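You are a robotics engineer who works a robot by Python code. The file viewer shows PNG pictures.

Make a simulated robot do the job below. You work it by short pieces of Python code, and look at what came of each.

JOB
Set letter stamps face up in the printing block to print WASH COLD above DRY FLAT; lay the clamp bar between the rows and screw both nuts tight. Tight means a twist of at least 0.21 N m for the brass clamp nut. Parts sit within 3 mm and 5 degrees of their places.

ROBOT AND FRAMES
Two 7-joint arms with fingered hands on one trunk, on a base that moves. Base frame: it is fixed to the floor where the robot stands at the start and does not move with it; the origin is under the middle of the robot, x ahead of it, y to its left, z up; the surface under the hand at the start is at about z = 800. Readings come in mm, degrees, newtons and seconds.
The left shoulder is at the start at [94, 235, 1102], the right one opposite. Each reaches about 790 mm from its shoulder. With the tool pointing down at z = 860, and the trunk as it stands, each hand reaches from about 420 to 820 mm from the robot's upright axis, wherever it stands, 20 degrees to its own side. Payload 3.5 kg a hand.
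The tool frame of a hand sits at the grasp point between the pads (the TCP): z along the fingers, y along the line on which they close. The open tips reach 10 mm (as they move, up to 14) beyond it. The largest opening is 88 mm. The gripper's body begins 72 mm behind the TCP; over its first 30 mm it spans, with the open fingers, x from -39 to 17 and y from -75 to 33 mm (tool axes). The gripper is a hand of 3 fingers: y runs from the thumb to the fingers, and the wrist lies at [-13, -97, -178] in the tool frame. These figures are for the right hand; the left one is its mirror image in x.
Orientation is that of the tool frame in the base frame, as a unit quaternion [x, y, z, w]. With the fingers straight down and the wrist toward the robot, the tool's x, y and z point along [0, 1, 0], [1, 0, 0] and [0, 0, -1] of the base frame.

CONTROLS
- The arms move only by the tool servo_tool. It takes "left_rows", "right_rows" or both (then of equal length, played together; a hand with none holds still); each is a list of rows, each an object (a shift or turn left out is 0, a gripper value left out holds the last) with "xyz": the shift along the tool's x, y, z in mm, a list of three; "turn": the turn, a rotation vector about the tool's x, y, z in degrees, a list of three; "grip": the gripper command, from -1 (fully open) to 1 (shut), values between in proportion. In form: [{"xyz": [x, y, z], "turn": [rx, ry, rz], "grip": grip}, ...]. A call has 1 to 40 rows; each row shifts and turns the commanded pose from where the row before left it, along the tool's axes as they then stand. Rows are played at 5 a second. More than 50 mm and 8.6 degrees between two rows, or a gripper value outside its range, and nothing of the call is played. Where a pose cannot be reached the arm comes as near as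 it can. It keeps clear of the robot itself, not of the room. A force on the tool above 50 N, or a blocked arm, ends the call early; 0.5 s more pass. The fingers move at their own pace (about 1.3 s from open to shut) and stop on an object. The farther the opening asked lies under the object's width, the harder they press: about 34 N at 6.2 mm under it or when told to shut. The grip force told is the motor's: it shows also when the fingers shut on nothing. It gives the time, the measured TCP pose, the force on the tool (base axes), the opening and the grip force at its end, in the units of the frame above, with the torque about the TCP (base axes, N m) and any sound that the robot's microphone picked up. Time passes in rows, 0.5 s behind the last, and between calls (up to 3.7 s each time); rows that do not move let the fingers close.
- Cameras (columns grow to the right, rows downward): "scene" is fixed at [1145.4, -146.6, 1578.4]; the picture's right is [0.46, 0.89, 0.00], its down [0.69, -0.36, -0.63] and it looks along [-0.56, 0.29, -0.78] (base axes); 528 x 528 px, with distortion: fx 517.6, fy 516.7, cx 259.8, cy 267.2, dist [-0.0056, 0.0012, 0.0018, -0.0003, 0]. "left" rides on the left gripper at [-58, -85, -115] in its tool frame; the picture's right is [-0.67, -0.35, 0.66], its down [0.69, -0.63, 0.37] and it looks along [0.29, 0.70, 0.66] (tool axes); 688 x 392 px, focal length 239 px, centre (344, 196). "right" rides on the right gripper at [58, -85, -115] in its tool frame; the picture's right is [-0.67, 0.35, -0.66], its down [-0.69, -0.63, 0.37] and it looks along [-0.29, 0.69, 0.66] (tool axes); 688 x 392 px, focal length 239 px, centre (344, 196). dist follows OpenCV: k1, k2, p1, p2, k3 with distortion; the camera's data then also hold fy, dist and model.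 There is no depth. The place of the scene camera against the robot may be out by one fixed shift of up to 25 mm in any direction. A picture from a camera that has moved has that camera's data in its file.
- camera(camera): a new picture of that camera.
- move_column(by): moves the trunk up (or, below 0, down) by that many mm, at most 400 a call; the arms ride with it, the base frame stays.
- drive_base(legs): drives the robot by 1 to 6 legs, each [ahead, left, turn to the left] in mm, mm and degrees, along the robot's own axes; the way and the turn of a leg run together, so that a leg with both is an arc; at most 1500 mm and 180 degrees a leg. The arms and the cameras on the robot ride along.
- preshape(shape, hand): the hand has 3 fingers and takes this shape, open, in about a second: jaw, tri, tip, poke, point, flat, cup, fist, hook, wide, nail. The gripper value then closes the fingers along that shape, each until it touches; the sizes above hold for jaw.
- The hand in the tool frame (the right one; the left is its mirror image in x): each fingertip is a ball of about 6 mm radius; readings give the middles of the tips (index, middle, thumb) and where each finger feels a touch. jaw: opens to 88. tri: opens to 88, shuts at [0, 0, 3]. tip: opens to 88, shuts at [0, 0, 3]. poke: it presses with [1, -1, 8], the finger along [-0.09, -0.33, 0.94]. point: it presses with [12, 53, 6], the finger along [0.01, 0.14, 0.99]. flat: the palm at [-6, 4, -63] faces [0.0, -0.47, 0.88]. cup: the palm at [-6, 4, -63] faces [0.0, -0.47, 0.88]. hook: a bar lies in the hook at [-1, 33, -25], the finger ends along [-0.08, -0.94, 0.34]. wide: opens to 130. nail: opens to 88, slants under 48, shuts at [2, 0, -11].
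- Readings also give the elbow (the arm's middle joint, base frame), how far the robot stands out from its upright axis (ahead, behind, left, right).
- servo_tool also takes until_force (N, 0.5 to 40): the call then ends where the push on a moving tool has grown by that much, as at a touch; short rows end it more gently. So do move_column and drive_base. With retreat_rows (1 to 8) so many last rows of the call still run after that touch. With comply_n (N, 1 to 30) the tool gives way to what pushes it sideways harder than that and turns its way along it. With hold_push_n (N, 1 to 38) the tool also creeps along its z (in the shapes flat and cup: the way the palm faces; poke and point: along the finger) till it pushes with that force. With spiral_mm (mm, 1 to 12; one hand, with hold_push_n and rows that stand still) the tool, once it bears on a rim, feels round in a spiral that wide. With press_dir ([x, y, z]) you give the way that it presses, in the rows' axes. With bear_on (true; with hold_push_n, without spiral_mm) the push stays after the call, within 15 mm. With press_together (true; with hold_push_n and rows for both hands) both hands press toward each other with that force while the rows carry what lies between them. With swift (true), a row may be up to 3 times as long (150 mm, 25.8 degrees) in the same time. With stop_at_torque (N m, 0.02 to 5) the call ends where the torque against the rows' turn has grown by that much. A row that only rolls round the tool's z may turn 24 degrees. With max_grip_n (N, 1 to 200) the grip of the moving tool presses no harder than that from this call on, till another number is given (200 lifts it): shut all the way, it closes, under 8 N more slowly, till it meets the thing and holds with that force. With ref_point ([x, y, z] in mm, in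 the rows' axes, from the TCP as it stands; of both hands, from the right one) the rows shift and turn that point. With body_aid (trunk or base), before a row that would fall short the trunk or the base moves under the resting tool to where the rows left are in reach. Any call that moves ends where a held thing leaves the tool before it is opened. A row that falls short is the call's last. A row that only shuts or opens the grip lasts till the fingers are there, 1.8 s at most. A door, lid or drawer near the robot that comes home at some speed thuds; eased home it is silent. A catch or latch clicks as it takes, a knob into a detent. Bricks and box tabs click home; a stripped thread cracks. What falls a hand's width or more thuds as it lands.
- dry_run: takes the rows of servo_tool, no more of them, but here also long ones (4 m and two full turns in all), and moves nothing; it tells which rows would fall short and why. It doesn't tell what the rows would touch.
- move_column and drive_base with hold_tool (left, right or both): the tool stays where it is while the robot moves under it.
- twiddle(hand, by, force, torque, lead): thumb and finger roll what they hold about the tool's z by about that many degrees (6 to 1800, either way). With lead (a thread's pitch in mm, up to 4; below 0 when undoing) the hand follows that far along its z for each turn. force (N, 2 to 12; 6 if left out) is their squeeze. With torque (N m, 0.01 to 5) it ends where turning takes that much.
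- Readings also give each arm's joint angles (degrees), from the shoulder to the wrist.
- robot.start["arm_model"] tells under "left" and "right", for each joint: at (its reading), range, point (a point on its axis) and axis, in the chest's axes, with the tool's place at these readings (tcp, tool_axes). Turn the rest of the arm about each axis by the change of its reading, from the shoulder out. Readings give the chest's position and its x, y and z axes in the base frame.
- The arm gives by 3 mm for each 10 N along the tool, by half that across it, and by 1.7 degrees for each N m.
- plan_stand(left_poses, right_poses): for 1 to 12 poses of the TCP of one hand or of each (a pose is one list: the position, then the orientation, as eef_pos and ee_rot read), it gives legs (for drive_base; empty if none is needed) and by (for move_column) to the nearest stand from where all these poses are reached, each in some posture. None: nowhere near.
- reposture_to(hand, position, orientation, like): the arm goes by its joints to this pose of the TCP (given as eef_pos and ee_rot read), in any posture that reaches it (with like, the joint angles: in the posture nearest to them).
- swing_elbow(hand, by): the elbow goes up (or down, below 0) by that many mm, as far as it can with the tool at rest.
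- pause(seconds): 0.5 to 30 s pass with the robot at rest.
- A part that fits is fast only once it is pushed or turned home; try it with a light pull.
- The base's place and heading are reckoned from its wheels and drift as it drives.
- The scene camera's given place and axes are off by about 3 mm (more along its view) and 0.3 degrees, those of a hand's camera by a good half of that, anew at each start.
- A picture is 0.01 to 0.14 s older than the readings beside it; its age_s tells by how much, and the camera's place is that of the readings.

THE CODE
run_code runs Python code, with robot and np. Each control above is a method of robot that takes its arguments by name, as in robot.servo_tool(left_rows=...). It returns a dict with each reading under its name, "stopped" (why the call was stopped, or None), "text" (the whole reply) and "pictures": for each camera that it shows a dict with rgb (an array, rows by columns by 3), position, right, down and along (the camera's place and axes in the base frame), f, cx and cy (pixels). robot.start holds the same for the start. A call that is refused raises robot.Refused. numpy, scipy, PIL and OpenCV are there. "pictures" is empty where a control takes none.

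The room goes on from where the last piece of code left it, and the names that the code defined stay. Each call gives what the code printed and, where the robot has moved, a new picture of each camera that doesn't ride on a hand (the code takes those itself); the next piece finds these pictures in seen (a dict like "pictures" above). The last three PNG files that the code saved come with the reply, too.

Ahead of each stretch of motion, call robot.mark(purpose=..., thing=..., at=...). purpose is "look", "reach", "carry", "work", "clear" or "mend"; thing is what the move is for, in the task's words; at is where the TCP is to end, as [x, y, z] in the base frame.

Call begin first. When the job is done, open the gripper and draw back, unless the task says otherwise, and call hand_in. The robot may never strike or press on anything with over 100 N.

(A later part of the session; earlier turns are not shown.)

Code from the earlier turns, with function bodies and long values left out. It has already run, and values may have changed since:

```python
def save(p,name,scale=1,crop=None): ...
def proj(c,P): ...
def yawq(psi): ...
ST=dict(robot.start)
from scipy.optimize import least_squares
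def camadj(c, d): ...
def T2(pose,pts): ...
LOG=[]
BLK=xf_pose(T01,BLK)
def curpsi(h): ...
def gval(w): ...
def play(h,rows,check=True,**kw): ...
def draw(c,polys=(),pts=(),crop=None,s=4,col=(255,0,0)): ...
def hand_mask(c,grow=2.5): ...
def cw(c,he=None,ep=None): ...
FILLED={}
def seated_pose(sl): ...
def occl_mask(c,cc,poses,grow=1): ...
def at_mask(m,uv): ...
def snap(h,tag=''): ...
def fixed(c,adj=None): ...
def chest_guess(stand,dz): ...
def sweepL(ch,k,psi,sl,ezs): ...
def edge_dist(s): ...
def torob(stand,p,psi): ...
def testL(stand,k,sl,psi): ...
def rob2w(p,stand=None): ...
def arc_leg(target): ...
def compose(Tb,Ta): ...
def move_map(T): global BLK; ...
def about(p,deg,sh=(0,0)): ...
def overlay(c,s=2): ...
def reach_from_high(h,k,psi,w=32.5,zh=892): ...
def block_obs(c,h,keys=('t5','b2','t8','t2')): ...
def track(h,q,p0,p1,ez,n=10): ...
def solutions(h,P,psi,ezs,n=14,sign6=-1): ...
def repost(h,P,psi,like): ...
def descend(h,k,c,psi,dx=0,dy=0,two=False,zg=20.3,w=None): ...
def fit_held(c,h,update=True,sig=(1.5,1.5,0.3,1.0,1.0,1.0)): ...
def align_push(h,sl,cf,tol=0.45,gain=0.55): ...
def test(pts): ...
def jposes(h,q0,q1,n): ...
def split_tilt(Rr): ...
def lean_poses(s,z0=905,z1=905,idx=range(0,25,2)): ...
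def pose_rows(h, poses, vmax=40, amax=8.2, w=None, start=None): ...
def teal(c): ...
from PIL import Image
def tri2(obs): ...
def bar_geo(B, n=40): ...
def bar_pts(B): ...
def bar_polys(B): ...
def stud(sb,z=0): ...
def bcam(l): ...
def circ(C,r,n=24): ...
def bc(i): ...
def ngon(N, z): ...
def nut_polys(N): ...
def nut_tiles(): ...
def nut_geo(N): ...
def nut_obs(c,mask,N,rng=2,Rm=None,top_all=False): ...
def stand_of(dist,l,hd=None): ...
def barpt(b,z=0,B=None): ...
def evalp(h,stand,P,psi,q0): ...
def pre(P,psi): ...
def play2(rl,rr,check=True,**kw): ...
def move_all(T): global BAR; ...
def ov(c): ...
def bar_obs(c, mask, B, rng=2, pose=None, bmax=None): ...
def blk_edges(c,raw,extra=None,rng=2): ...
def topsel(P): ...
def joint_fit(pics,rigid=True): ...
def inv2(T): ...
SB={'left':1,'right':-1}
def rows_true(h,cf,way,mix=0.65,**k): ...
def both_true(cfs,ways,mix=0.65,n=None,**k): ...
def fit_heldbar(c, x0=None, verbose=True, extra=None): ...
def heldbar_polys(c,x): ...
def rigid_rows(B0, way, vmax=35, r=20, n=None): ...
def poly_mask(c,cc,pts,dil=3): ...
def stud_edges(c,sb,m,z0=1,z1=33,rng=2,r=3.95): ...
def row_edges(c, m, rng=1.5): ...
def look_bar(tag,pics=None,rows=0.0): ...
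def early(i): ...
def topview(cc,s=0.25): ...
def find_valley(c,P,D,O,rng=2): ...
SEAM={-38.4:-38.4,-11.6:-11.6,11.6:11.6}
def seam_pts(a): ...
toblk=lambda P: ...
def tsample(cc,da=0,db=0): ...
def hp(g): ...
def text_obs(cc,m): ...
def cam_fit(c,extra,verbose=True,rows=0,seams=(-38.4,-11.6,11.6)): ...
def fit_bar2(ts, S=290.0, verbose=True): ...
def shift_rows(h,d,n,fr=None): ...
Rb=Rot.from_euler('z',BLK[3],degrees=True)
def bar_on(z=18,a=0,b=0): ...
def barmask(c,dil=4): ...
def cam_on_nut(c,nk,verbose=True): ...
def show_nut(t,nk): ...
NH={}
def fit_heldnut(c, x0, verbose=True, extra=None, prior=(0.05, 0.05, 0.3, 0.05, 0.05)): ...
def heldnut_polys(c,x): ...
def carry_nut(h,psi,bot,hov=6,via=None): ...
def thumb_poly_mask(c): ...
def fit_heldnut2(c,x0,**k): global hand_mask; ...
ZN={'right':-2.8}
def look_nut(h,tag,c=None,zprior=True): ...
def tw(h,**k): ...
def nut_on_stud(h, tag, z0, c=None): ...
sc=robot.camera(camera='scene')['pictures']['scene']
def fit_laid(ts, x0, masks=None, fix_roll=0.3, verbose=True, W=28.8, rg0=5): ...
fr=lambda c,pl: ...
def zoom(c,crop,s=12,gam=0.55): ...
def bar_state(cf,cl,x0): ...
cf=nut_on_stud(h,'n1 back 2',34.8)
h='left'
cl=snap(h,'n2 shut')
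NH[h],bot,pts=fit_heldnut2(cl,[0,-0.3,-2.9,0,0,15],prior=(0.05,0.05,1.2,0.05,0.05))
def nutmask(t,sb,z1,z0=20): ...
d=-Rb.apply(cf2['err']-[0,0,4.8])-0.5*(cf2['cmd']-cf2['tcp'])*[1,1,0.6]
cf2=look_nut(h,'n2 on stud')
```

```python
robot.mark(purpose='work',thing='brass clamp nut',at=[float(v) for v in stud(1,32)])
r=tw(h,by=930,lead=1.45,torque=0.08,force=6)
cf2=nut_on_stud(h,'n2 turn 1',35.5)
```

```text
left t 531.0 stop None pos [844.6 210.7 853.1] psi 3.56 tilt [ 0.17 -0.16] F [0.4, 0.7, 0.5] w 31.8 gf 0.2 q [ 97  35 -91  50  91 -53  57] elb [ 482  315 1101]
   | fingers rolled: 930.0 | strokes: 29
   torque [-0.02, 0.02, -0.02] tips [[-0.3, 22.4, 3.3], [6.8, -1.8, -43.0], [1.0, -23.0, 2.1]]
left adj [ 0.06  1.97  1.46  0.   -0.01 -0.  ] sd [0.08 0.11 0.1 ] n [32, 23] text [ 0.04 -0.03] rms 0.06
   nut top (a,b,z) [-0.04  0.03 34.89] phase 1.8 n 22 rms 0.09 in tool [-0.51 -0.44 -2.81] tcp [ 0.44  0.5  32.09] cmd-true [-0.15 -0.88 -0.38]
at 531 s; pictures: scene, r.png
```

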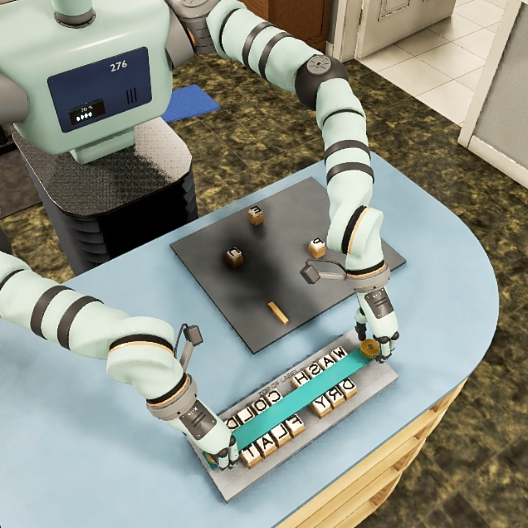

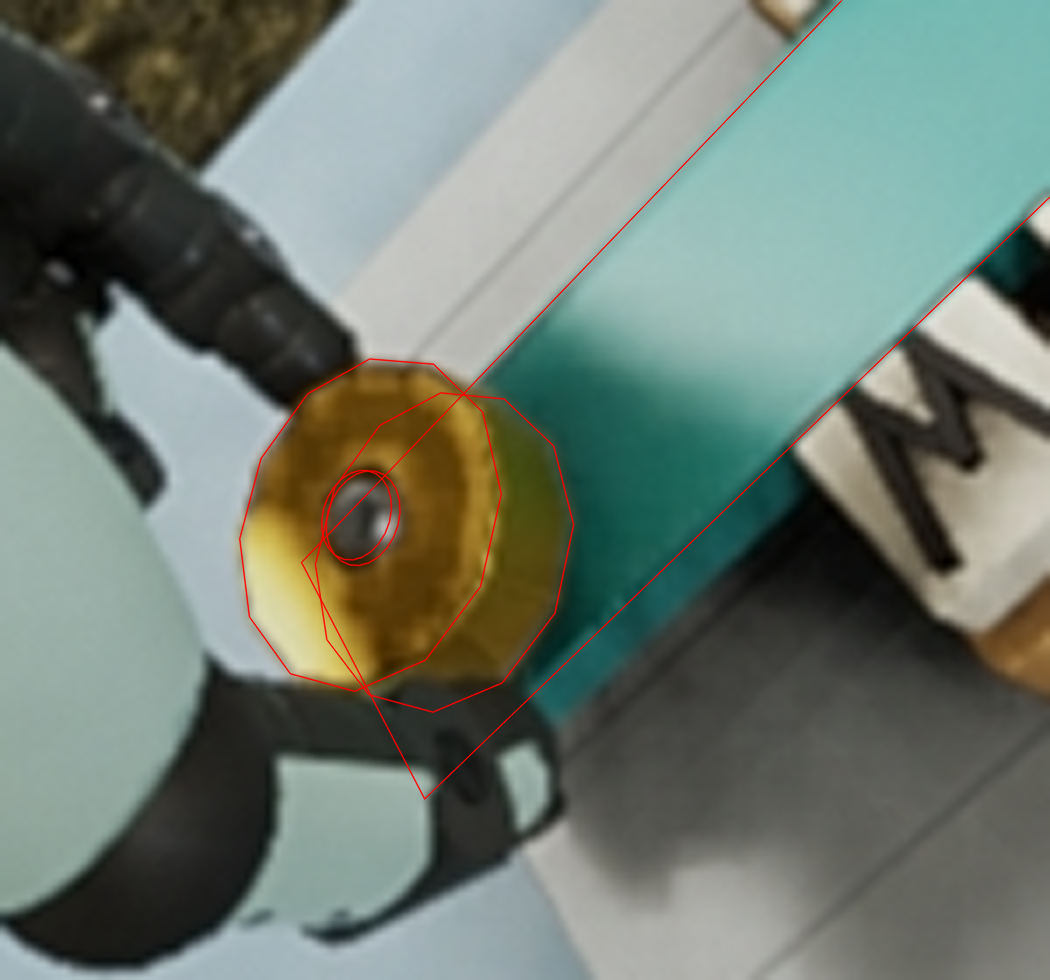

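```python
r=tw(h,by=180,lead=1.9,torque=0.1,force=8)
cf2=nut_on_stud(h,'n2 snug',34.5); cf=nut_on_stud('right','n1 wait',34.9)
fit_laid([cf,cf2],[0,0,19,19,0,0],[nutmask(cf,-1,36),nutmask(cf2,1,36)]);
```

```text
left t 542.1 stop the twist at the wrist rose to the torque asked for pos [845.4 211.4 852.2] psi 3.56 tilt [ 0.17 -0.16] F [0.3, 0.0, 0.0] w 28.6 gf 0.1 q [ 97  35 -91  50  91 -52  57] elb [ 482  315 1101]
   | left_mean force: [0.36, 0.51, 0.83] | right_mean force: [-0.05, 0.2, -0.03] | fingers rolled: 140.0 | strokes: 4
   torque [-0.02, 0.0, 0.0] tips [[-6.9, 20.6, 4.4], [6.8, -3.1, -44.4], [6.6, -22.2, 2.6]]
left adj [-0.99  1.37  0.02 -0.    0.01  0.  ] sd [0.08 0.11 0.1 ] n [33, 23] text [ 0.04 -0.03] rms 0.06
   nut top (a,b,z) [-0.06  0.08 34.54] phase 2.9 n 20 rms 0.11 in tool [-0.41 -0.42 -3.29] tcp [ 0.4   0.46 31.25] cmd-true [ 0.29 -0.84 -0.42]
right adj [-0.94  0.58 -0.12  0.01 -0.07  0.03] sd [0.32 0.13 0.17] n [42, 23] text [-0.    0.05] rms 0.08
   nut top (a,b,z) [-0.03 -0.   34.96] phase 12.0 n 25 rms 0.10 in tool [ 0.22 -0.01 -2.04] tcp [ 0.05 -0.21 32.92] cmd-true [-0.18  0.13 -0.4 ]
a r/l [-0.06 -1.95] top z r/l [18.96 21.45] b -0.00 roll 0.0 n [22, 33] mad 0.08
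at 542 s; pictures: scene, r.png
```

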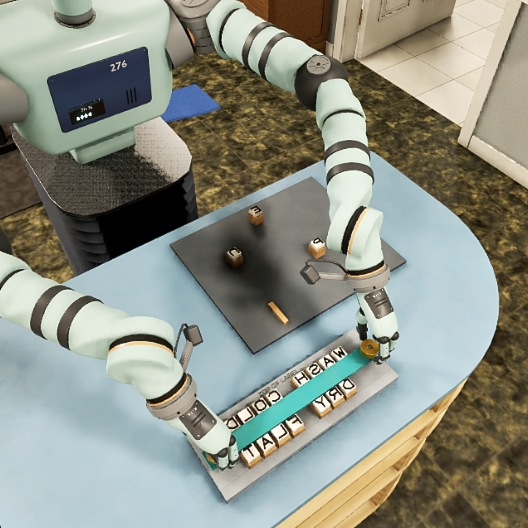

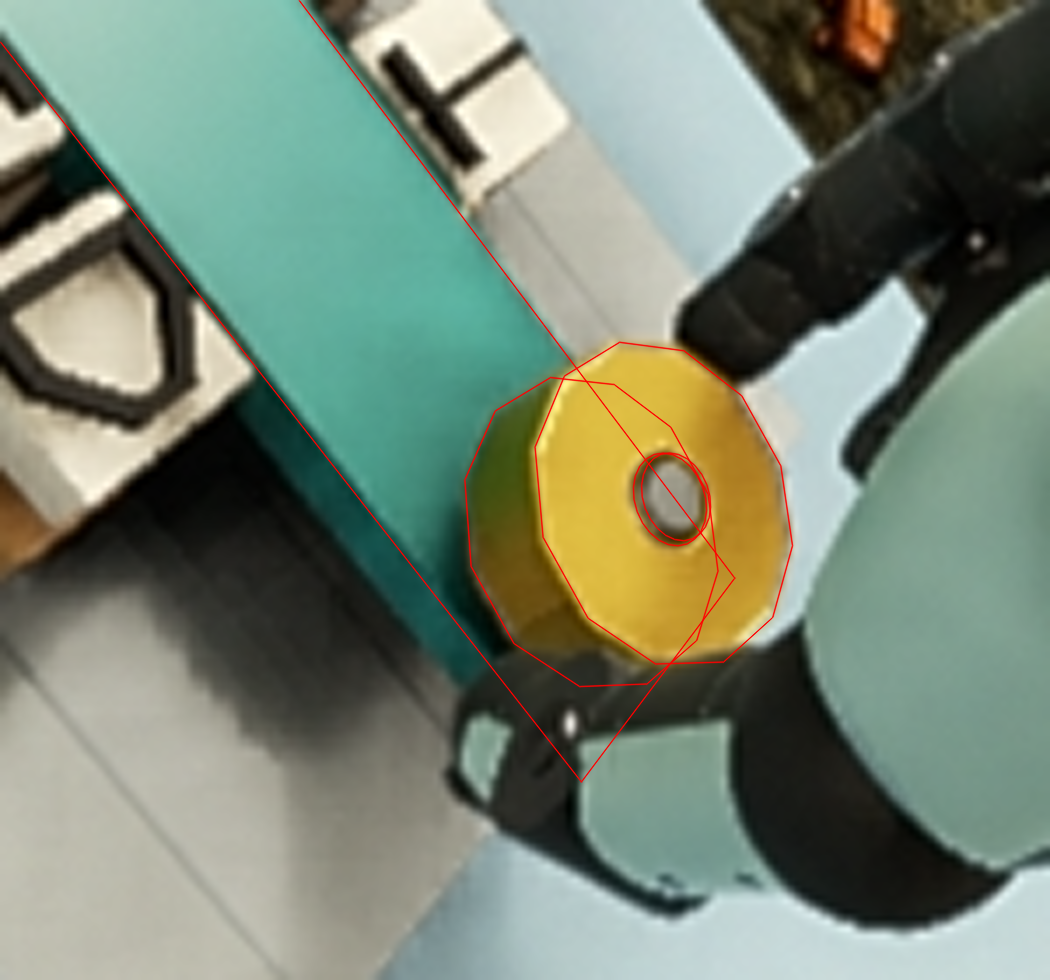

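```python
h='right'; robot.mark(purpose='work',thing='brass clamp nut',at=[float(v) for v in stud(-1,32)])
r=tw(h,by=240,lead=1.9,torque=0.3,force=10)
cf=nut_on_stud('right','n1 tight',34.4)
```

```text
right t 591.4 stop None pos [876.4 -82.6 851.1] psi 3.40 tilt [0.64 0.34] F [2.0, 0.9, -0.2] w 37.0 gf 0.0 q [ 81  34 -54  55  66 -74  64] elb [ 537 -272 1030]
   | left_mean force: [0.03, -0.09, 0.17] | right_mean force: [0.3, -0.14, 0.01] | right_touch: [[1.2, 21.2, 2.9], -, -] | fingers rolled: 240.0 | strokes: 9
   torque [0.0, -0.02, 0.01] tips [[0.1, 25.4, 3.9], [-6.7, -3.1, -40.5], [0.5, -23.4, 2.1]]
right adj [ 0.56 -1.32 -4.98  0.05 -0.03 -0.74] sd [0.15 0.32 0.18] n [23, 16] text [1.8  1.85] rms 0.80
   nut top (a,b,z) [-0.12 -1.62 32.84] phase 8.1 n 38 rms 0.36 in tool [ 5.46  5.33 -6.45] tcp [-5.82 -6.59 26.31] cmd-true [-1.07  1.21  3.44]
at 591 s; pictures: scene, r.png
```

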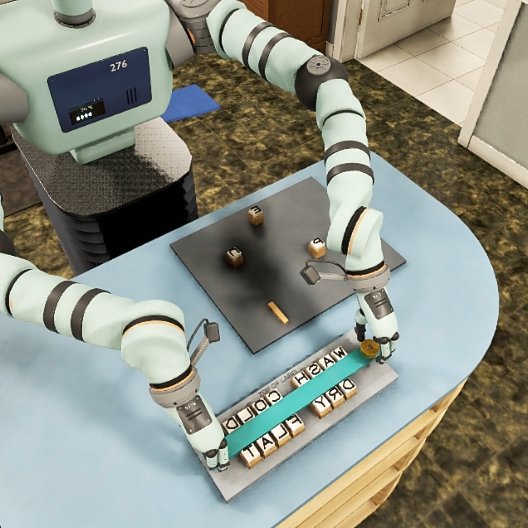

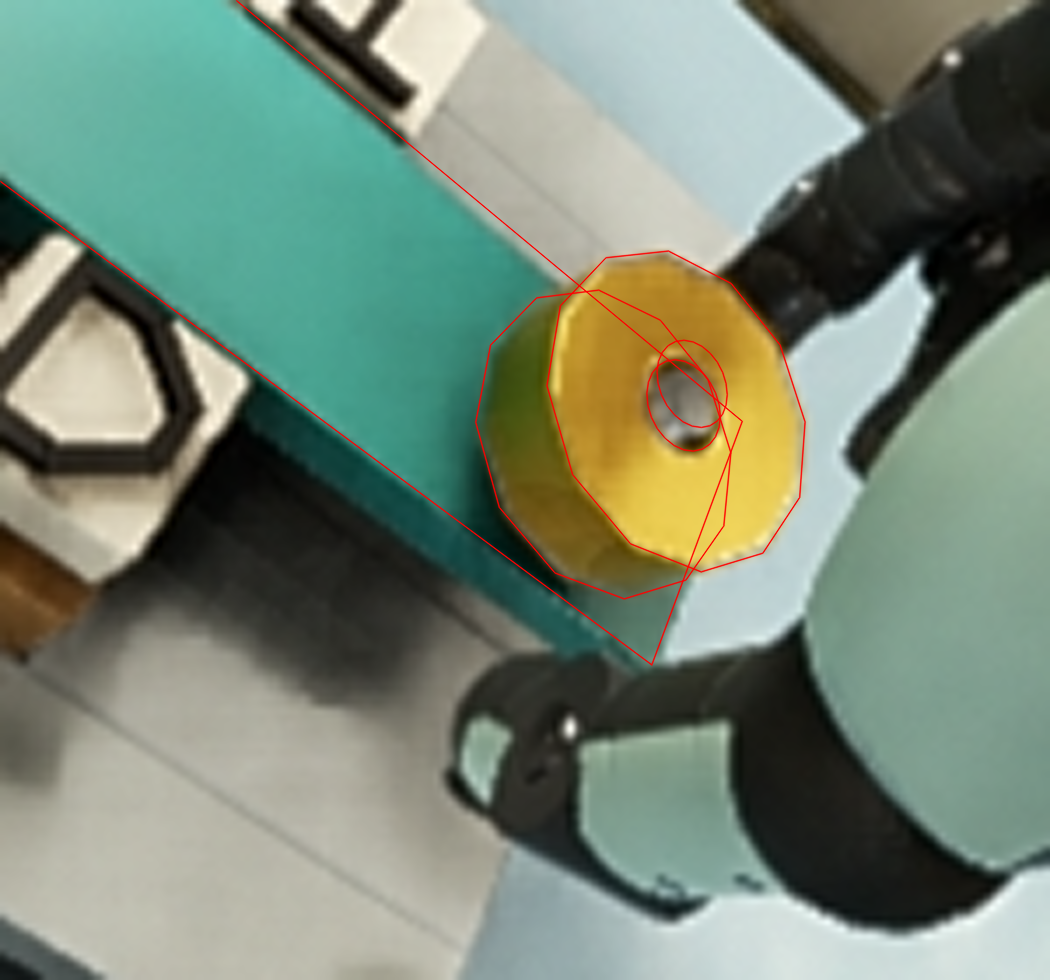

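```python
print(r['text'])
sc2=robot.camera(camera='scene')['pictures']['scene']; cl=snap('left','check'); cr=snap('right','check')
def blk_poly(B=None): 
    B=BLK if B is None else B; t=np.linspace(-165,165,40); return [T2(B,np.r_[np.c_[np.full(40,-55),t,0*t],np.c_[np.full(40,55),-t,0*t]])]
Image.fromarray(np.vstack([draw(cw(c),fr(cw(c),blk_poly())+[circ(stud(SB[c['hand']],35.8),4)],s=2) for c in (cl,cr)])).save('m.png')
Image.fromarray(np.hstack([zoom(sc,(175,320,410,510),4,1),zoom(sc2,(175,320,410,510),4,1)])).save('s.png')
```

```text
clock: 591.4
left_eef_pos: [845.6, 211.3, 851.9]
left_ee_rot: [0.685, 0.729, 0.0, 0.002]
left_wrist_force: [-0.2, 0.4, 0.2]
left_mean force: [0.03, -0.09, 0.17]
left_torque: [-0.06, -0.02, -0.02]
left_width: 33.0
left_gripper_force: 0.1
left_shape: tip
left_fingertips: [[0.5, 23.4, 4.1], [6.4, -2.3, -40.5], [-0.6, -23.6, 2.8]]
left_joint angles: [96.8, 35.2, -91.2, 50.3, 90.9, -52.5, 57.2]
left_elbow: [481.5, 314.8, 1100.9]
right_eef_pos: [876.4, -82.6, 851.1]
right_ee_rot: [0.686, 0.728, 0.006, 0.002]
right_wrist_force: [2.0, 0.9, -0.2]
right_mean force: [0.3, -0.14, 0.01]
right_torque: [0.0, -0.02, 0.01]
right_width: 37.0
right_gripper_force: 0.0
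right_shape: tip
right_fingertips: [[0.1, 25.4, 3.9], [-6.7, -3.1, -40.5], [0.5, -23.4, 2.1]]
right_touch: [[1.2, 21.2, 2.9], -, -]
right_joint angles: [81.1, 33.5, -54.5, 55.1, 66.4, -73.6, 64.4]
right_elbow: [536.7, -272.0, 1030.4]
trunk travel left (down, up): [-177.0, 278.0]
robot x, y, heading: [123.4, -17.1, 7.0]
stands out: [783.0, 252.0, 361.0, 378.0]
chest position: [162.8, -11.9, 1096.4]
chest axes: [[0.9709, 0.1193, -0.2075], [-0.122, 0.9925, 0.0001], [0.206, 0.0252, 0.9782]]
fingers rolled: 240.0
strokes: 9
at 591 s; pictures: scene, m.png, s.png
```

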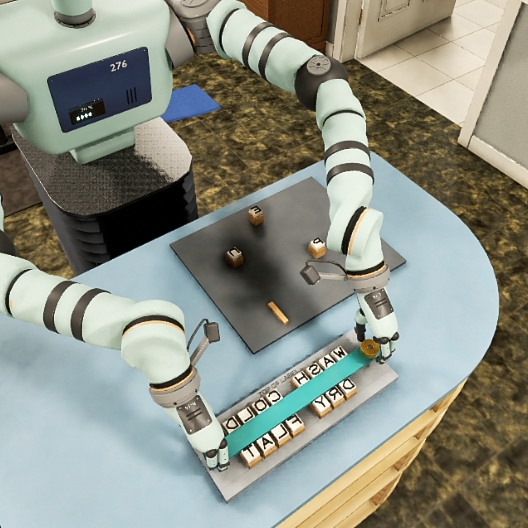

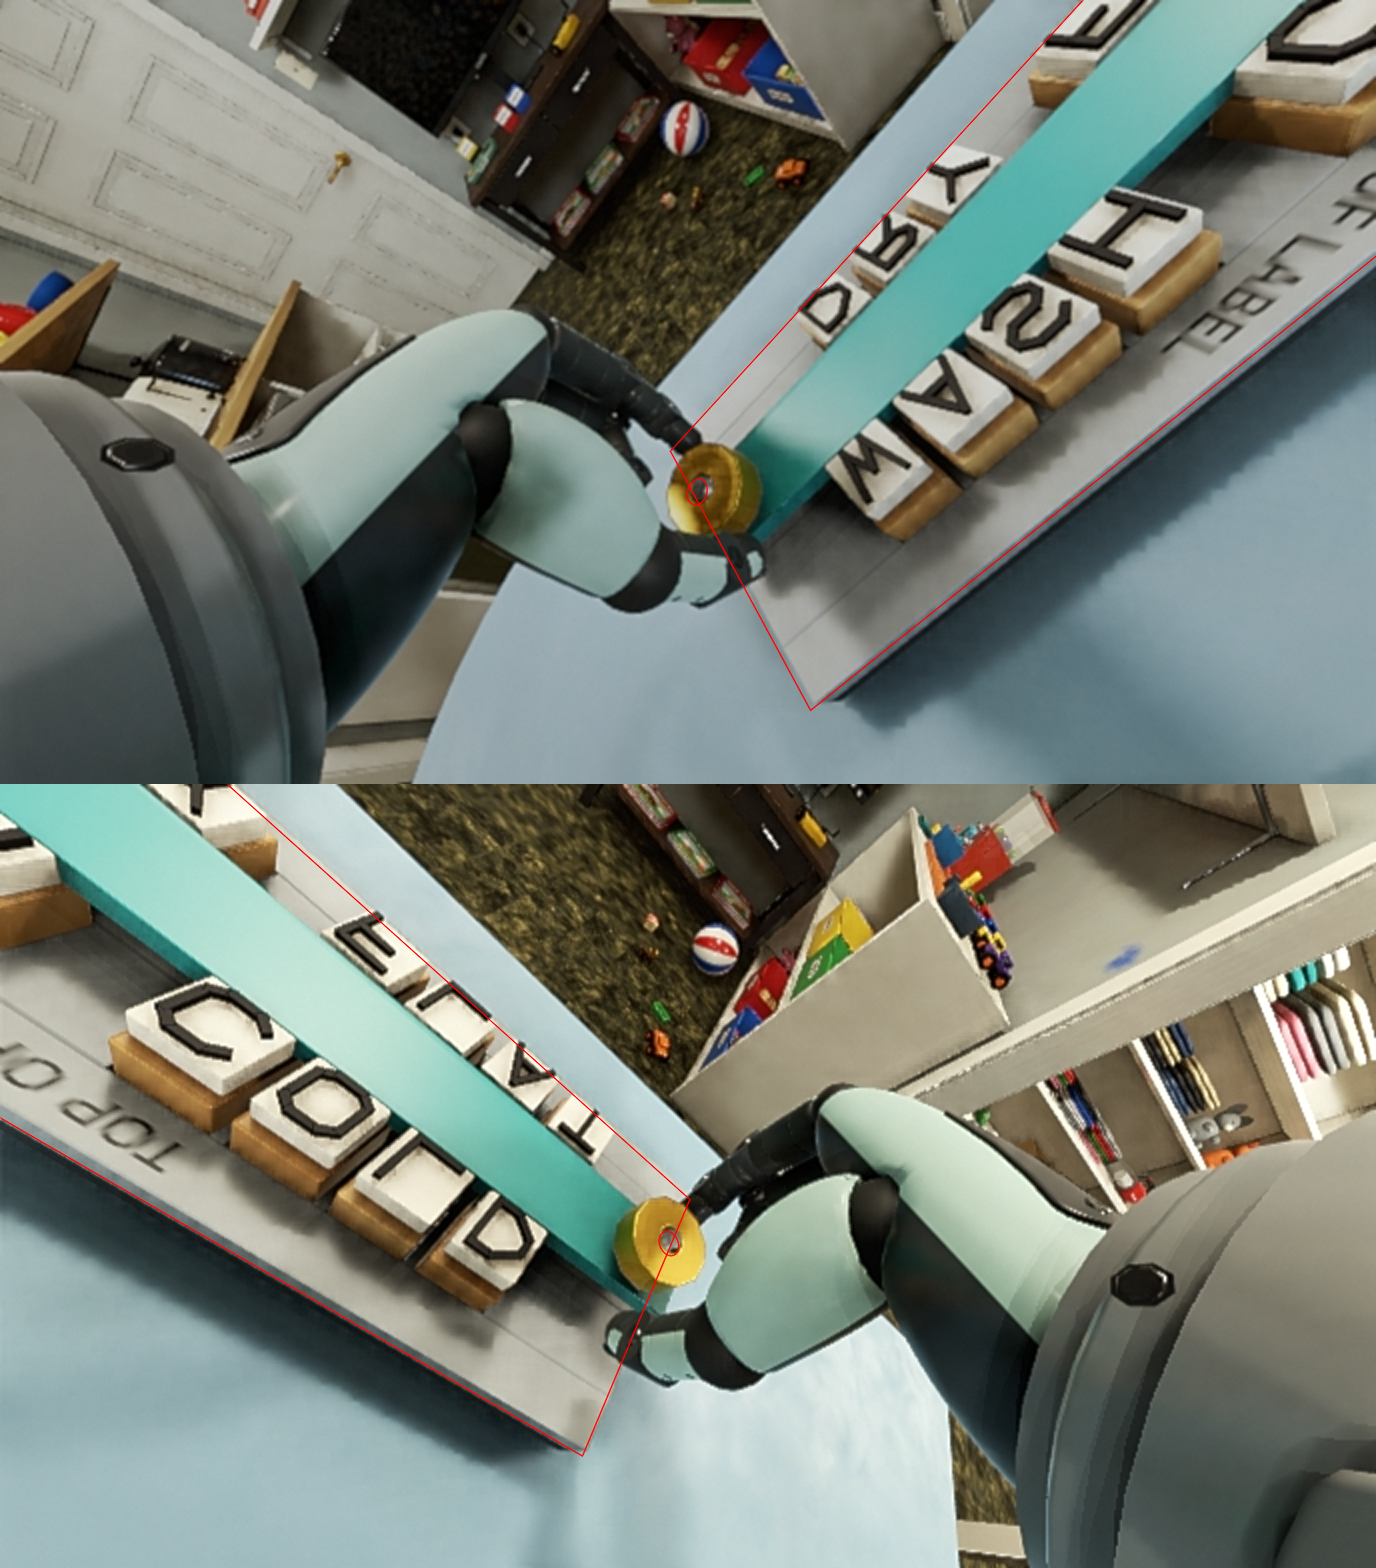

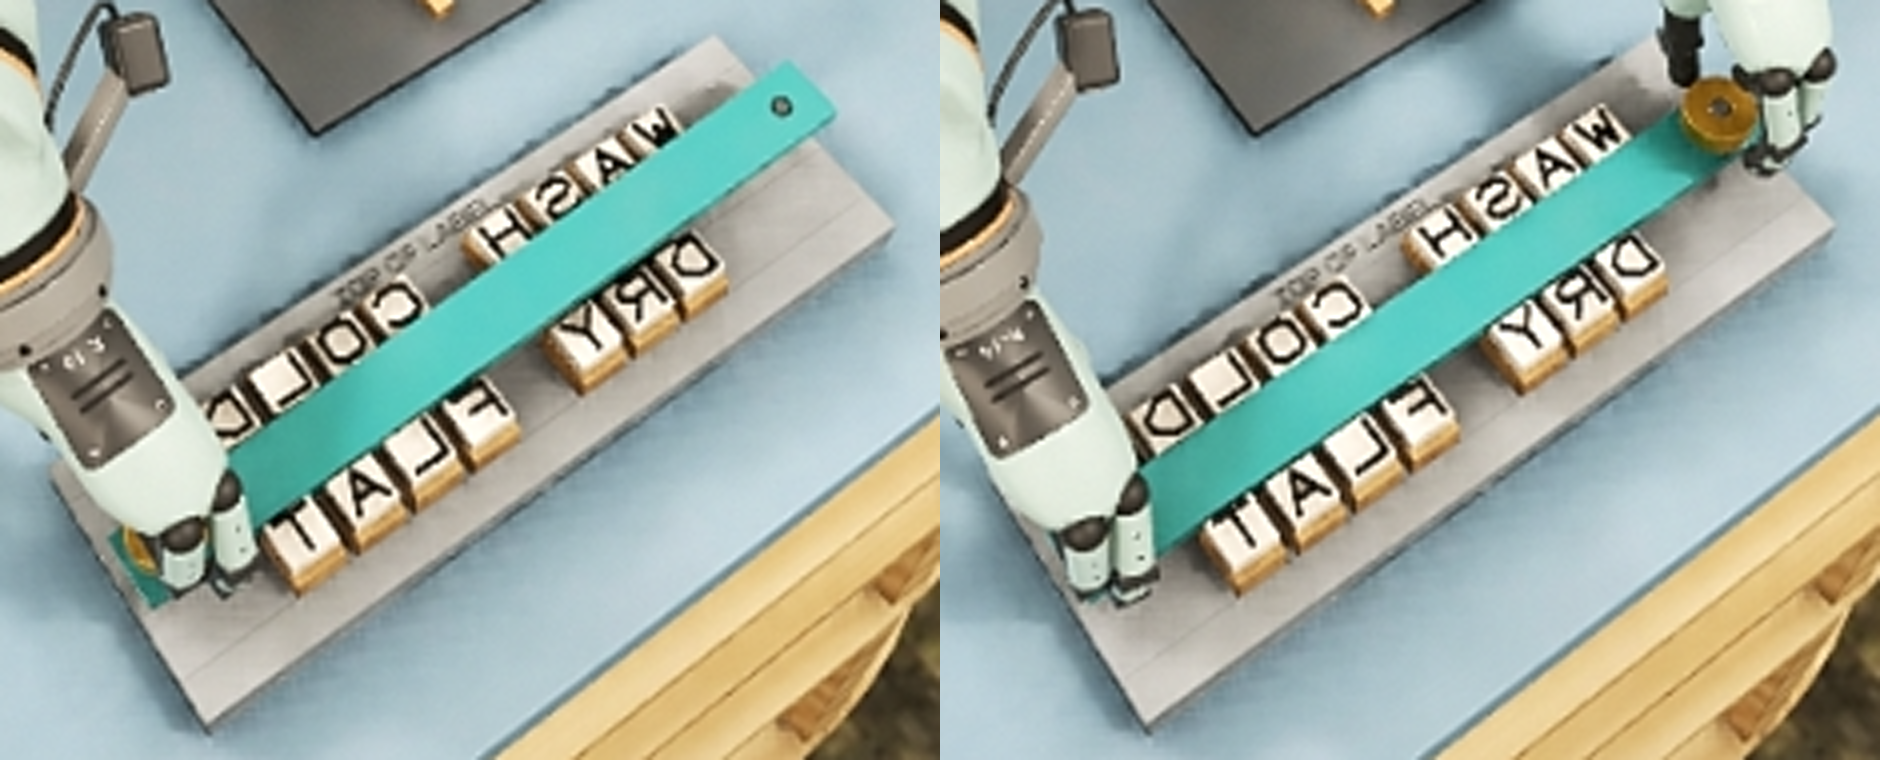

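```python
cf=nut_on_stud('right','',34.3,cr); cf2=nut_on_stud('left','',34.5,cl); cf=nut_on_stud('right','',34.3,cr)
fit_laid([cf,cf2],[0,0,19,19,0,0],[nutmask(cf,-1,36),nutmask(cf2,1,36)]);
```

```text
right adj [ 0.58 -1.24 -4.97  0.04 -0.02 -0.74] sd [0.13 0.27 0.17] n [24, 16] text [1.86 1.86] rms 0.83
   nut top (a,b,z) [-0.12 -1.57 32.85] phase 8.3 n 38 rms 0.35 in tool [ 5.46  5.32 -6.45] tcp [-5.8  -6.54 26.32] cmd-true [-1.07  1.16  3.43]
left adj [-0.89  1.32  0.1  -0.    0.01 -0.01] sd [0.09 0.11 0.11] n [37, 23] text [ 0.1  -0.07] rms 0.11
   nut top (a,b,z) [-0.01 -0.06 34.69] phase 28.0 n 20 rms 0.09 in tool [-0.42 -0.63 -3.73] tcp [ 0.66  0.31 30.97] cmd-true [-0.67 -0.98 -0.21]
right adj [ 0.58 -1.24 -4.97  0.04 -0.02 -0.74] sd [0.13 0.27 0.17] n [24, 16] text [1.86 1.86] rms 0.83
   nut top (a,b,z) [-0.12 -1.57 32.85] phase 8.3 n 38 rms 0.35 in tool [ 5.46  5.32 -6.45] tcp [-5.8  -6.54 26.32] cmd-true [-1.07  1.16  3.43]
a r/l [ 0.   -2.61] top z r/l [17.73 23.35] b -0.00 roll 0.5 n [15, 33] mad 0.13
at 591 s; pictures: r.png
```

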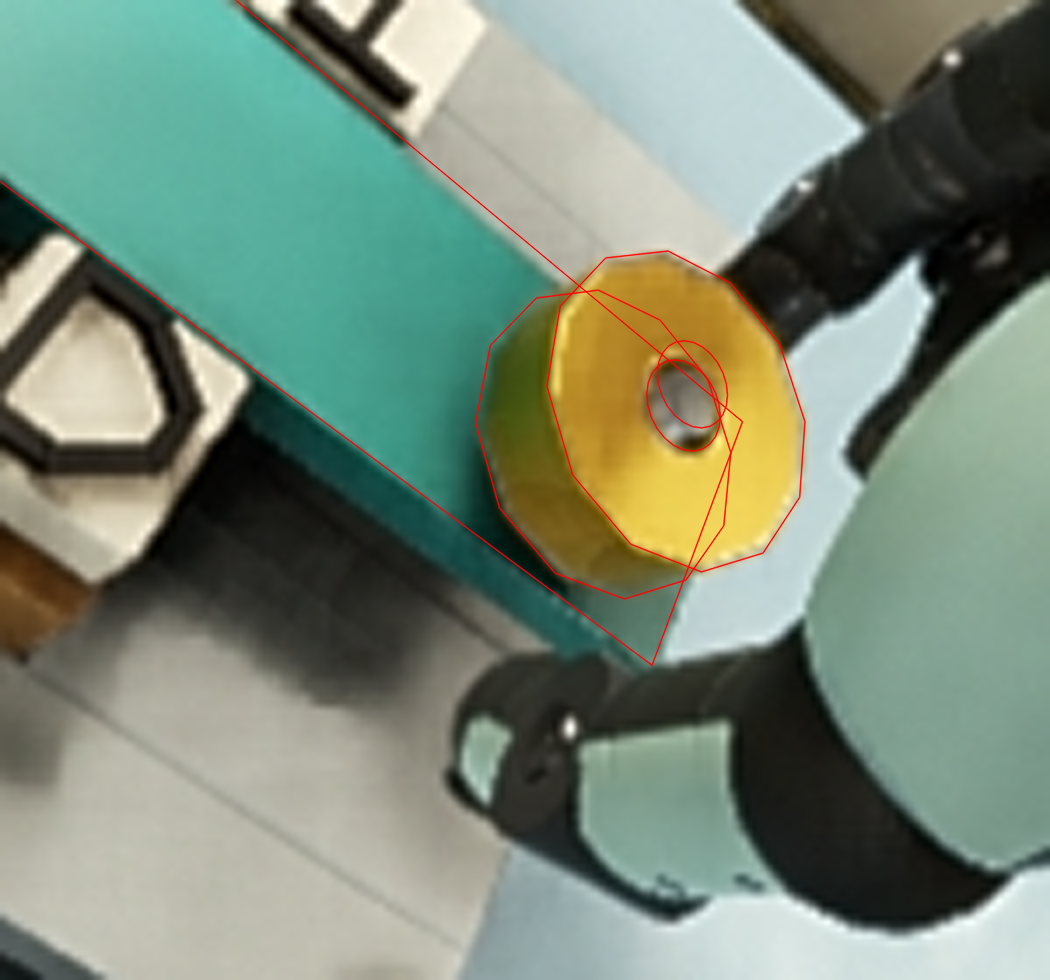

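```python
def cam_fit1(c,extra,x,seams):
    h=c['hand']; cc=cw(c); x=np.array(x,float)
    for it in range(4):
        c2=camadj(cc,x); rg=2.5 if it==0 else 1.5; m=hand_mask(c)|extra|occl_mask(c,c2,[seated_pose(s) for s in FILLED],2)
        E=[(blk_edges(c2,c,extra,rg),0.5)]
        for a in seams:
            P,D,O=seam_pts(SEAM[a]); tg,n,ok=find_valley(c2,P,D,O,rg); E.append(((P,tg,n,ok&~at_mask(m,tg)&(np.linalg.norm(P-cc['position'],axis=1)<230)),0.7))
        to=text_obs(c2,m)
        def f(x):
            c3=camadj(cc,x); return np.concatenate([w*np.sum((proj(c3,e[0])-e[1])*e[2],1)[e[3]] for e,w in E]+([np.tile(proj(c3,to[0])-to[1],4)*0.5] if to else [])+[x*np.array([.15,.15,.15,5,5,5])])
        s=least_squares(f,x,loss='soft_l1',f_scale=0.12); x=s.x
    return (np.abs(s.fun[:-6])<0.15).sum()-0.3*(np.abs(s.fun[:-6])>0.4).sum(),x,E,to,np.std(s.fun[:-6])
def cam_fit(c,extra,verbose=True,rows=0,seams=(-38.4,)):
    best=None
    for x0 in ([0,0,0],[1.5,0,0],[-1.5,0,0],[0,0,1.5],[0,0,-1.5],[0,1.5,0],[0,-1.5,0]):
        o=cam_fit1(c,extra,np.r_[x0,0,0,0],seams)
        if best is None or o[0]>best[0]: best=o
        if o[4]<0.13 and o[0]>50: best=o; break
    sc_,x,E,to,rms=best
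    if verbose: print(c['hand'],'adj',np.round(x,2),'n',[int(e[3].sum()) for e,w in E],'text',None if to is None else np.round(to[2],2),'rms %.2f'%rms)
    c['adj']=x; c['E']=E; return x
cf=nut_on_stud('right','',34.3,cr)
fit_laid([cf,cf2],[0,0,19,19,0,0],[nutmask(cf,-1,36),nutmask(cf2,1,36)]);
```

```text
right adj [-1.66 -0.24 -1.17  0.01 -0.02  0.06] n [37, 22] text [0.01 0.04] rms 0.11
   nut top (a,b,z) [-0.09 -0.06 34.99] phase 12.7 n 34 rms 0.12 in tool [ 4.61  6.67 -4.76] tcp [-7.01 -4.17 30.14] cmd-true [ 0.43 -1.03 -0.39]
a r/l [-0.07 -0.17] top z r/l [18.93 19.12] b -0.00 roll -0.6 n [23, 31] mad 0.10
at 591 s; pictures: r.png
```

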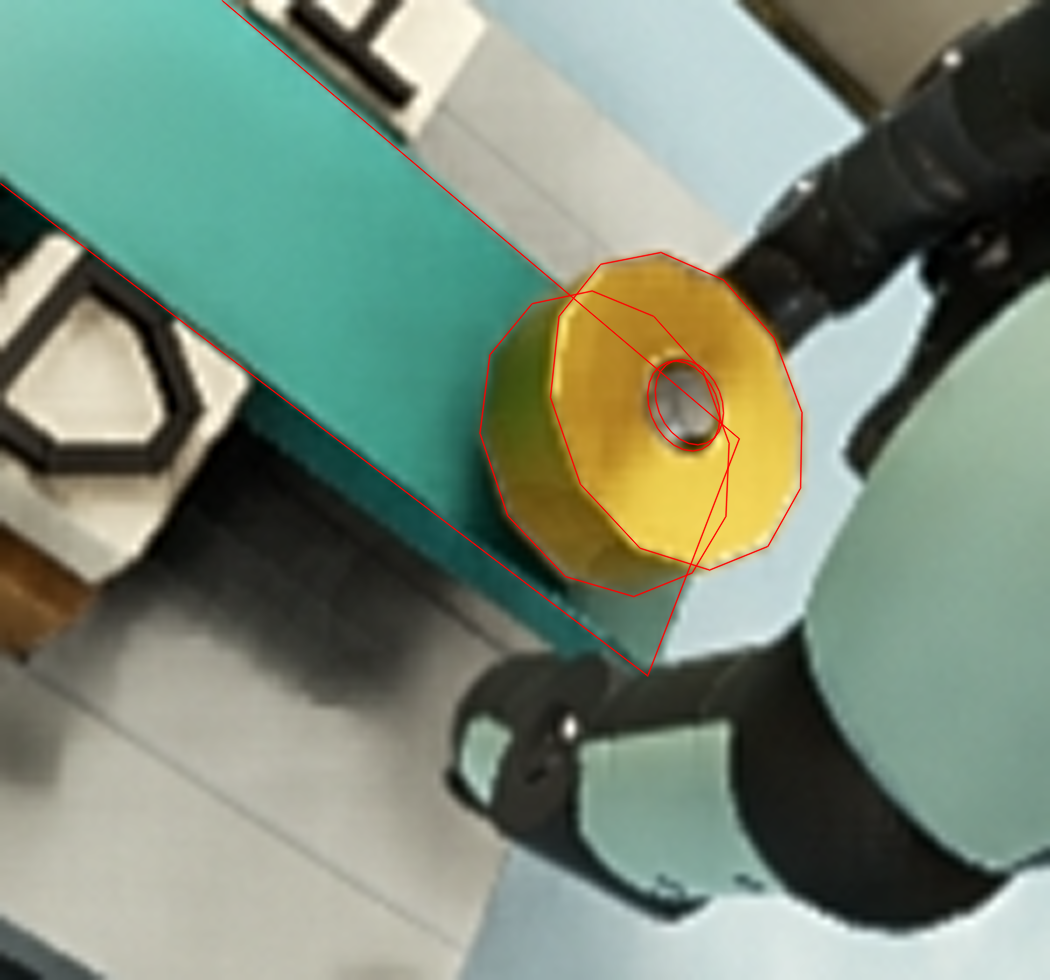

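```python
h='right'; robot.mark(purpose='mend',thing='brass clamp nut',at=[float(v) for v in stud(-1,32)])
pg=cf['nut'][3]%30-15+30; print('grip yaw',pg)
g=stud(-1)[:2]-yawq(pg).apply([-0.5,-0.3,0])[:2]; zt=BLK[2]+32.2
rows=rows_true(h,cf,[np.r_[g,zt,curpsi(h)+3],np.r_[g,zt,pg]],mix=0.5,r=2,n=5,vmax=8,amax=8); rows[0]['grip']=gval(39)
print(np.round([r_['xyz']+r_['turn'] for r_ in rows],1))
play(h,rows)
cf=nut_on_stud('right','n1 regrip',34.7)
```

```text
grip yaw 27.700086415953677
[[ 2.2  2.5 -0.8  0.3 -0.1 -1.1]
 [ 3.2  3.8 -1.2  0.3 -0.1 -4.3]
 [ 0.3  0.4 -0.1  0.1 -0.  -8.6]
 [ 0.   0.   0.   0.   0.  -6.9]
 [ 0.   0.   0.   0.   0.  -3.4]]
right t 592.8 stop None pos [881.8 -77.2 853.2] psi 27.90 tilt [0.16 0.04] F [-0.2, -0.2, -0.4] w 38.9 gf 0.1 q [ 81  32 -48  45  80 -65  23] elb [ 539 -263 1035]
   | right joints allow a turn about the tool's z of: [60.0, -20.0]
right adj [-0.92  0.68 -0.95  0.   -0.03  0.  ] n [44, 22] text [-0.01  0.09] rms 0.08
   nut top (a,b,z) [-0.04 -0.02 34.47] phase 10.8 n 22 rms 0.09 in tool [-0.67 -0.91 -2.62] tcp [ 0.58  0.93 31.85] cmd-true [ 0.08 -0.63 -0.17]
at 593 s; pictures: scene, r.png
```

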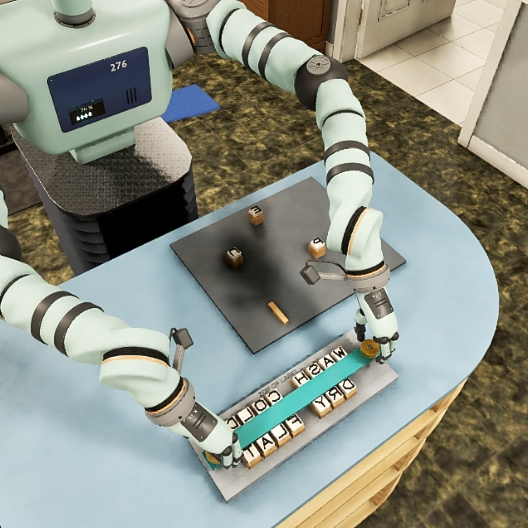

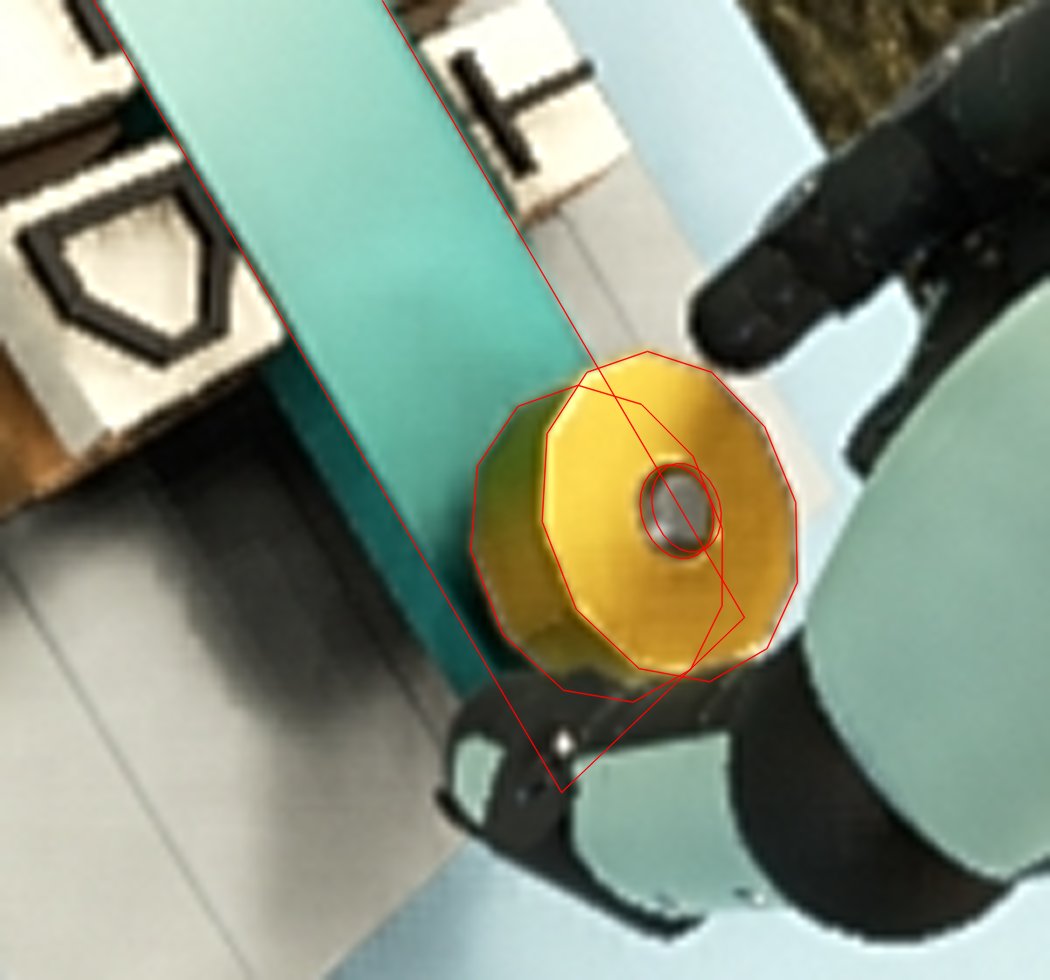

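```python
robot.mark(purpose='work',thing='brass clamp nut',at=[float(v) for v in stud(-1,32)])
play(h,[{'grip':1}],check=False,max_grip_n=30); print('torque',ST[h+'_torque'],ST[h+'_fingertips'])
r=play(h,[{'turn':[0,0,2.0]}]*22,check=True,stop_at_torque=0.28); print('torque',ST[h+'_torque'],ST[h+'_fingertips'])
cf=nut_on_stud('right','n1 torque',34.4)
```

```text
right t 593.9 stop None pos [882.1 -77.2 852.9] psi 27.74 tilt [0.12 0.2 ] F [0.5, 0.1, -0.1] w 25.3 gf 29.8 q [ 81  32 -48  45  80 -65  23] elb [ 540 -266 1034]
   | left_mean force: [-0.27, 0.28, -0.04] | right_mean force: [0.21, 0.11, 0.2] | right_touch: [[0.8, 13.7, 2.4], -, [0.2, -15.6, 1.9]] | right joints allow a turn about the tool's z of: [60.0, -20.0]
torque [-0.01, 0.0, -0.03] [[1.5, 16.4, 3.0], [-7.5, -2.8, -41.8], [1.6, -20.0, 2.1]]
right t 597.2 stop stopped in row 10 (right hand): the torque grew by the amount asked; the commanded pose is now the measured one pos [882.  -77.4 853.1] psi 10.55 tilt [0.15 0.18] F [1.9, -0.1, 0.4] w 19.3 gf 30.3 q [ 82  32 -52  50  69 -70  52] elb [ 539 -264 1036]
   | right_touch: [[0.1, 13.4, 3.1], -, [-0.7, -16.1, 1.6]] | right joints allow a turn about the tool's z of: [40.0, -40.0] | stopped in row 10 (right hand): the torque grew by the amount asked; the commanded pose is now the measured one
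torque [0.01, 0.01, 0.3] [[-0.6, 16.2, 3.8], [-6.7, -1.4, -49.6], [-1.5, -19.5, 1.7]]
right adj [ 0.44  0.07 -0.37  0.03 -0.05  0.  ] n [43, 23] text [0.1  0.16] rms 0.12
   nut top (a,b,z) [-0.02  0.03 35.03] phase 7.1 n 22 rms 0.13 in tool [-0.64 -0.73 -2.83] tcp [ 0.68  0.72 32.21] cmd-true [-0.14  0.07 -0.67]
at 597 s; pictures: scene, r.png
```

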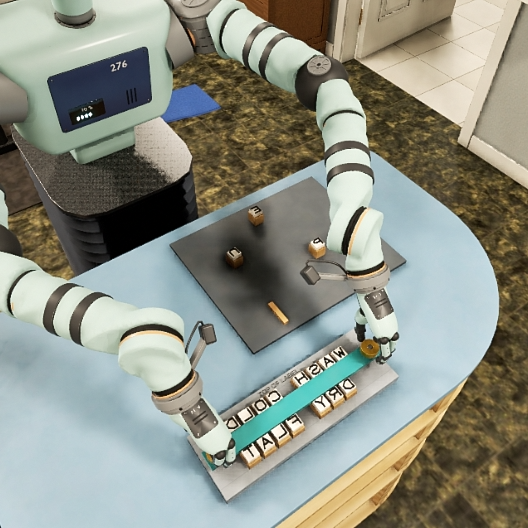

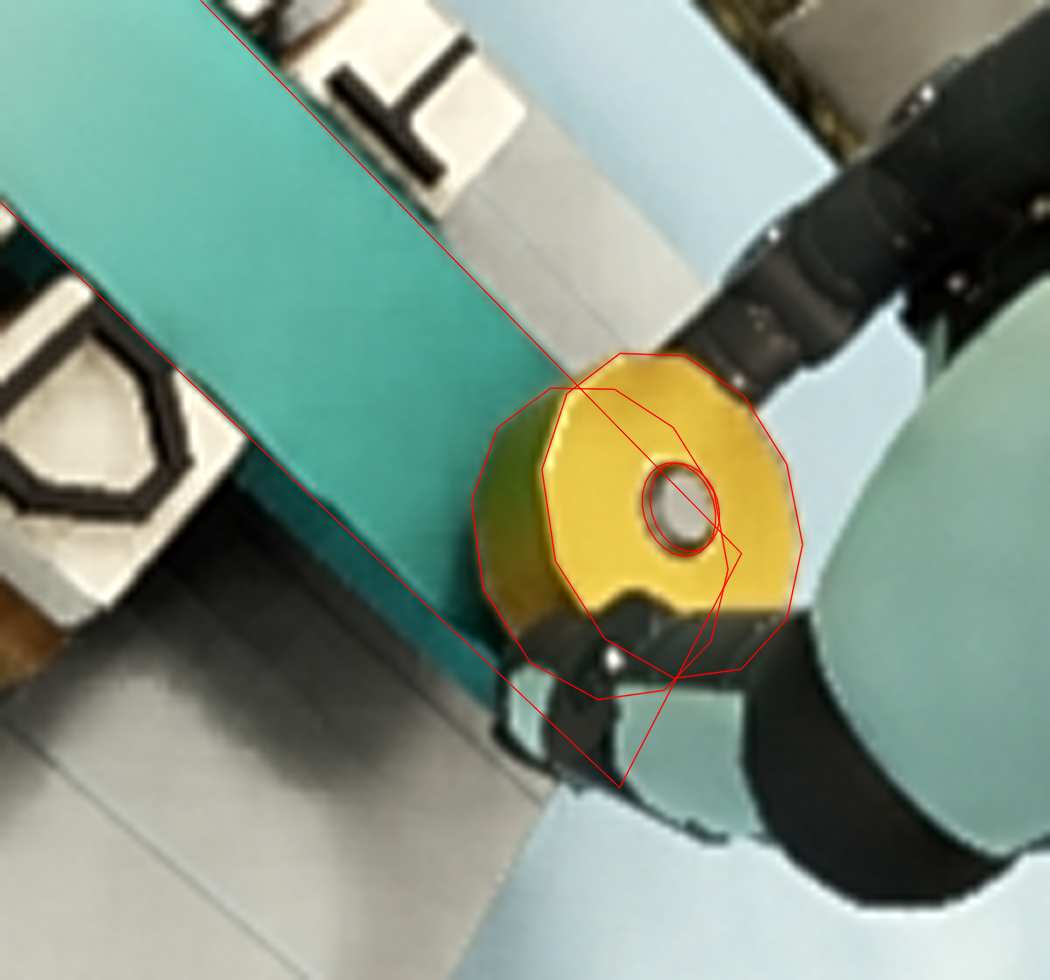

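```python
h='left'; robot.mark(purpose='work',thing='brass clamp nut',at=[float(v) for v in stud(1,32)])
cf2=nut_on_stud('left','n2 before',34.6)
pg=15.5; g=stud(1)[:2]-yawq(pg).apply([-0.3,-0.3,0])[:2]; zt=BLK[2]+32.0
rows=rows_true(h,cf2,[np.r_[g,zt,pg]],mix=0.5,n=3,vmax=8,amax=8); rows[0]['grip']=gval(38)
print(np.round([r_['xyz']+r_['turn'] for r_ in rows],1))
play(h,rows+[{'grip':1}],max_grip_n=30); print('torque',ST[h+'_torque'],ST[h+'_fingertips'],'right',ST['right_torque'])
cf2=nut_on_stud('left','n2 grip',34.6)
```

```text
left adj [-0.8   1.34  0.03 -0.    0.02 -0.01] n [38, 23] text [ 0.11 -0.09] rms 0.11
   nut top (a,b,z) [ 0.   -0.03 34.52] phase 0.8 n 20 rms 0.09 in tool [-0.39 -0.8  -3.73] tcp [ 0.84  0.3  30.79] cmd-true [-1.07 -0.71 -0.14]
[[ 0.1 -0.  -0.3  0.1  0.1 -3. ]
 [ 0.2 -0.  -0.6  0.   0.1 -6. ]
 [ 0.1  0.  -0.3  0.   0.  -3. ]]
left t 599.0 stop stopped in row 4 (right hand): the held thing left the tool; the commanded pose is now the measured one pos [845.1 210.9 854.5] psi 15.37 tilt [ 0.25 -0.05] F [1.5, -0.3, 1.3] w 22.5 gf 3.3 q [ 99  33 -94  49  88 -59  74] elb [ 484  302 1102]
   | left_touch: [[-0.9, 12.7, 4.0], -, [-1.5, -15.6, 2.4]] | left joints allow a turn about the tool's z of: [50.0, -30.0] | stopped in row 4 (right hand): the held thing left the tool; the commanded pose is now the measured one
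torque [0.02, -0.02, 0.0] [[0.1, 17.5, 3.9], [6.4, -2.3, -40.5], [0.3, -22.7, 3.0]] right [0.05, 0.08, -0.01]
left adj [ 2.29 -5.94  2.45 -0.01 -0.01  0.68] n [11, 15] text [-0.05  0.01] rms 0.47
   nut top (a,b,z) [-0.03  0.05 33.51] phase 4.0 n 8 rms 0.14 in tool [ 4.92 -0.5   1.42] tcp [ 1.21 -4.73 34.94] cmd-true [-1.12  5.61 -0.84]
at 600 s; pictures: scene, r.png
```

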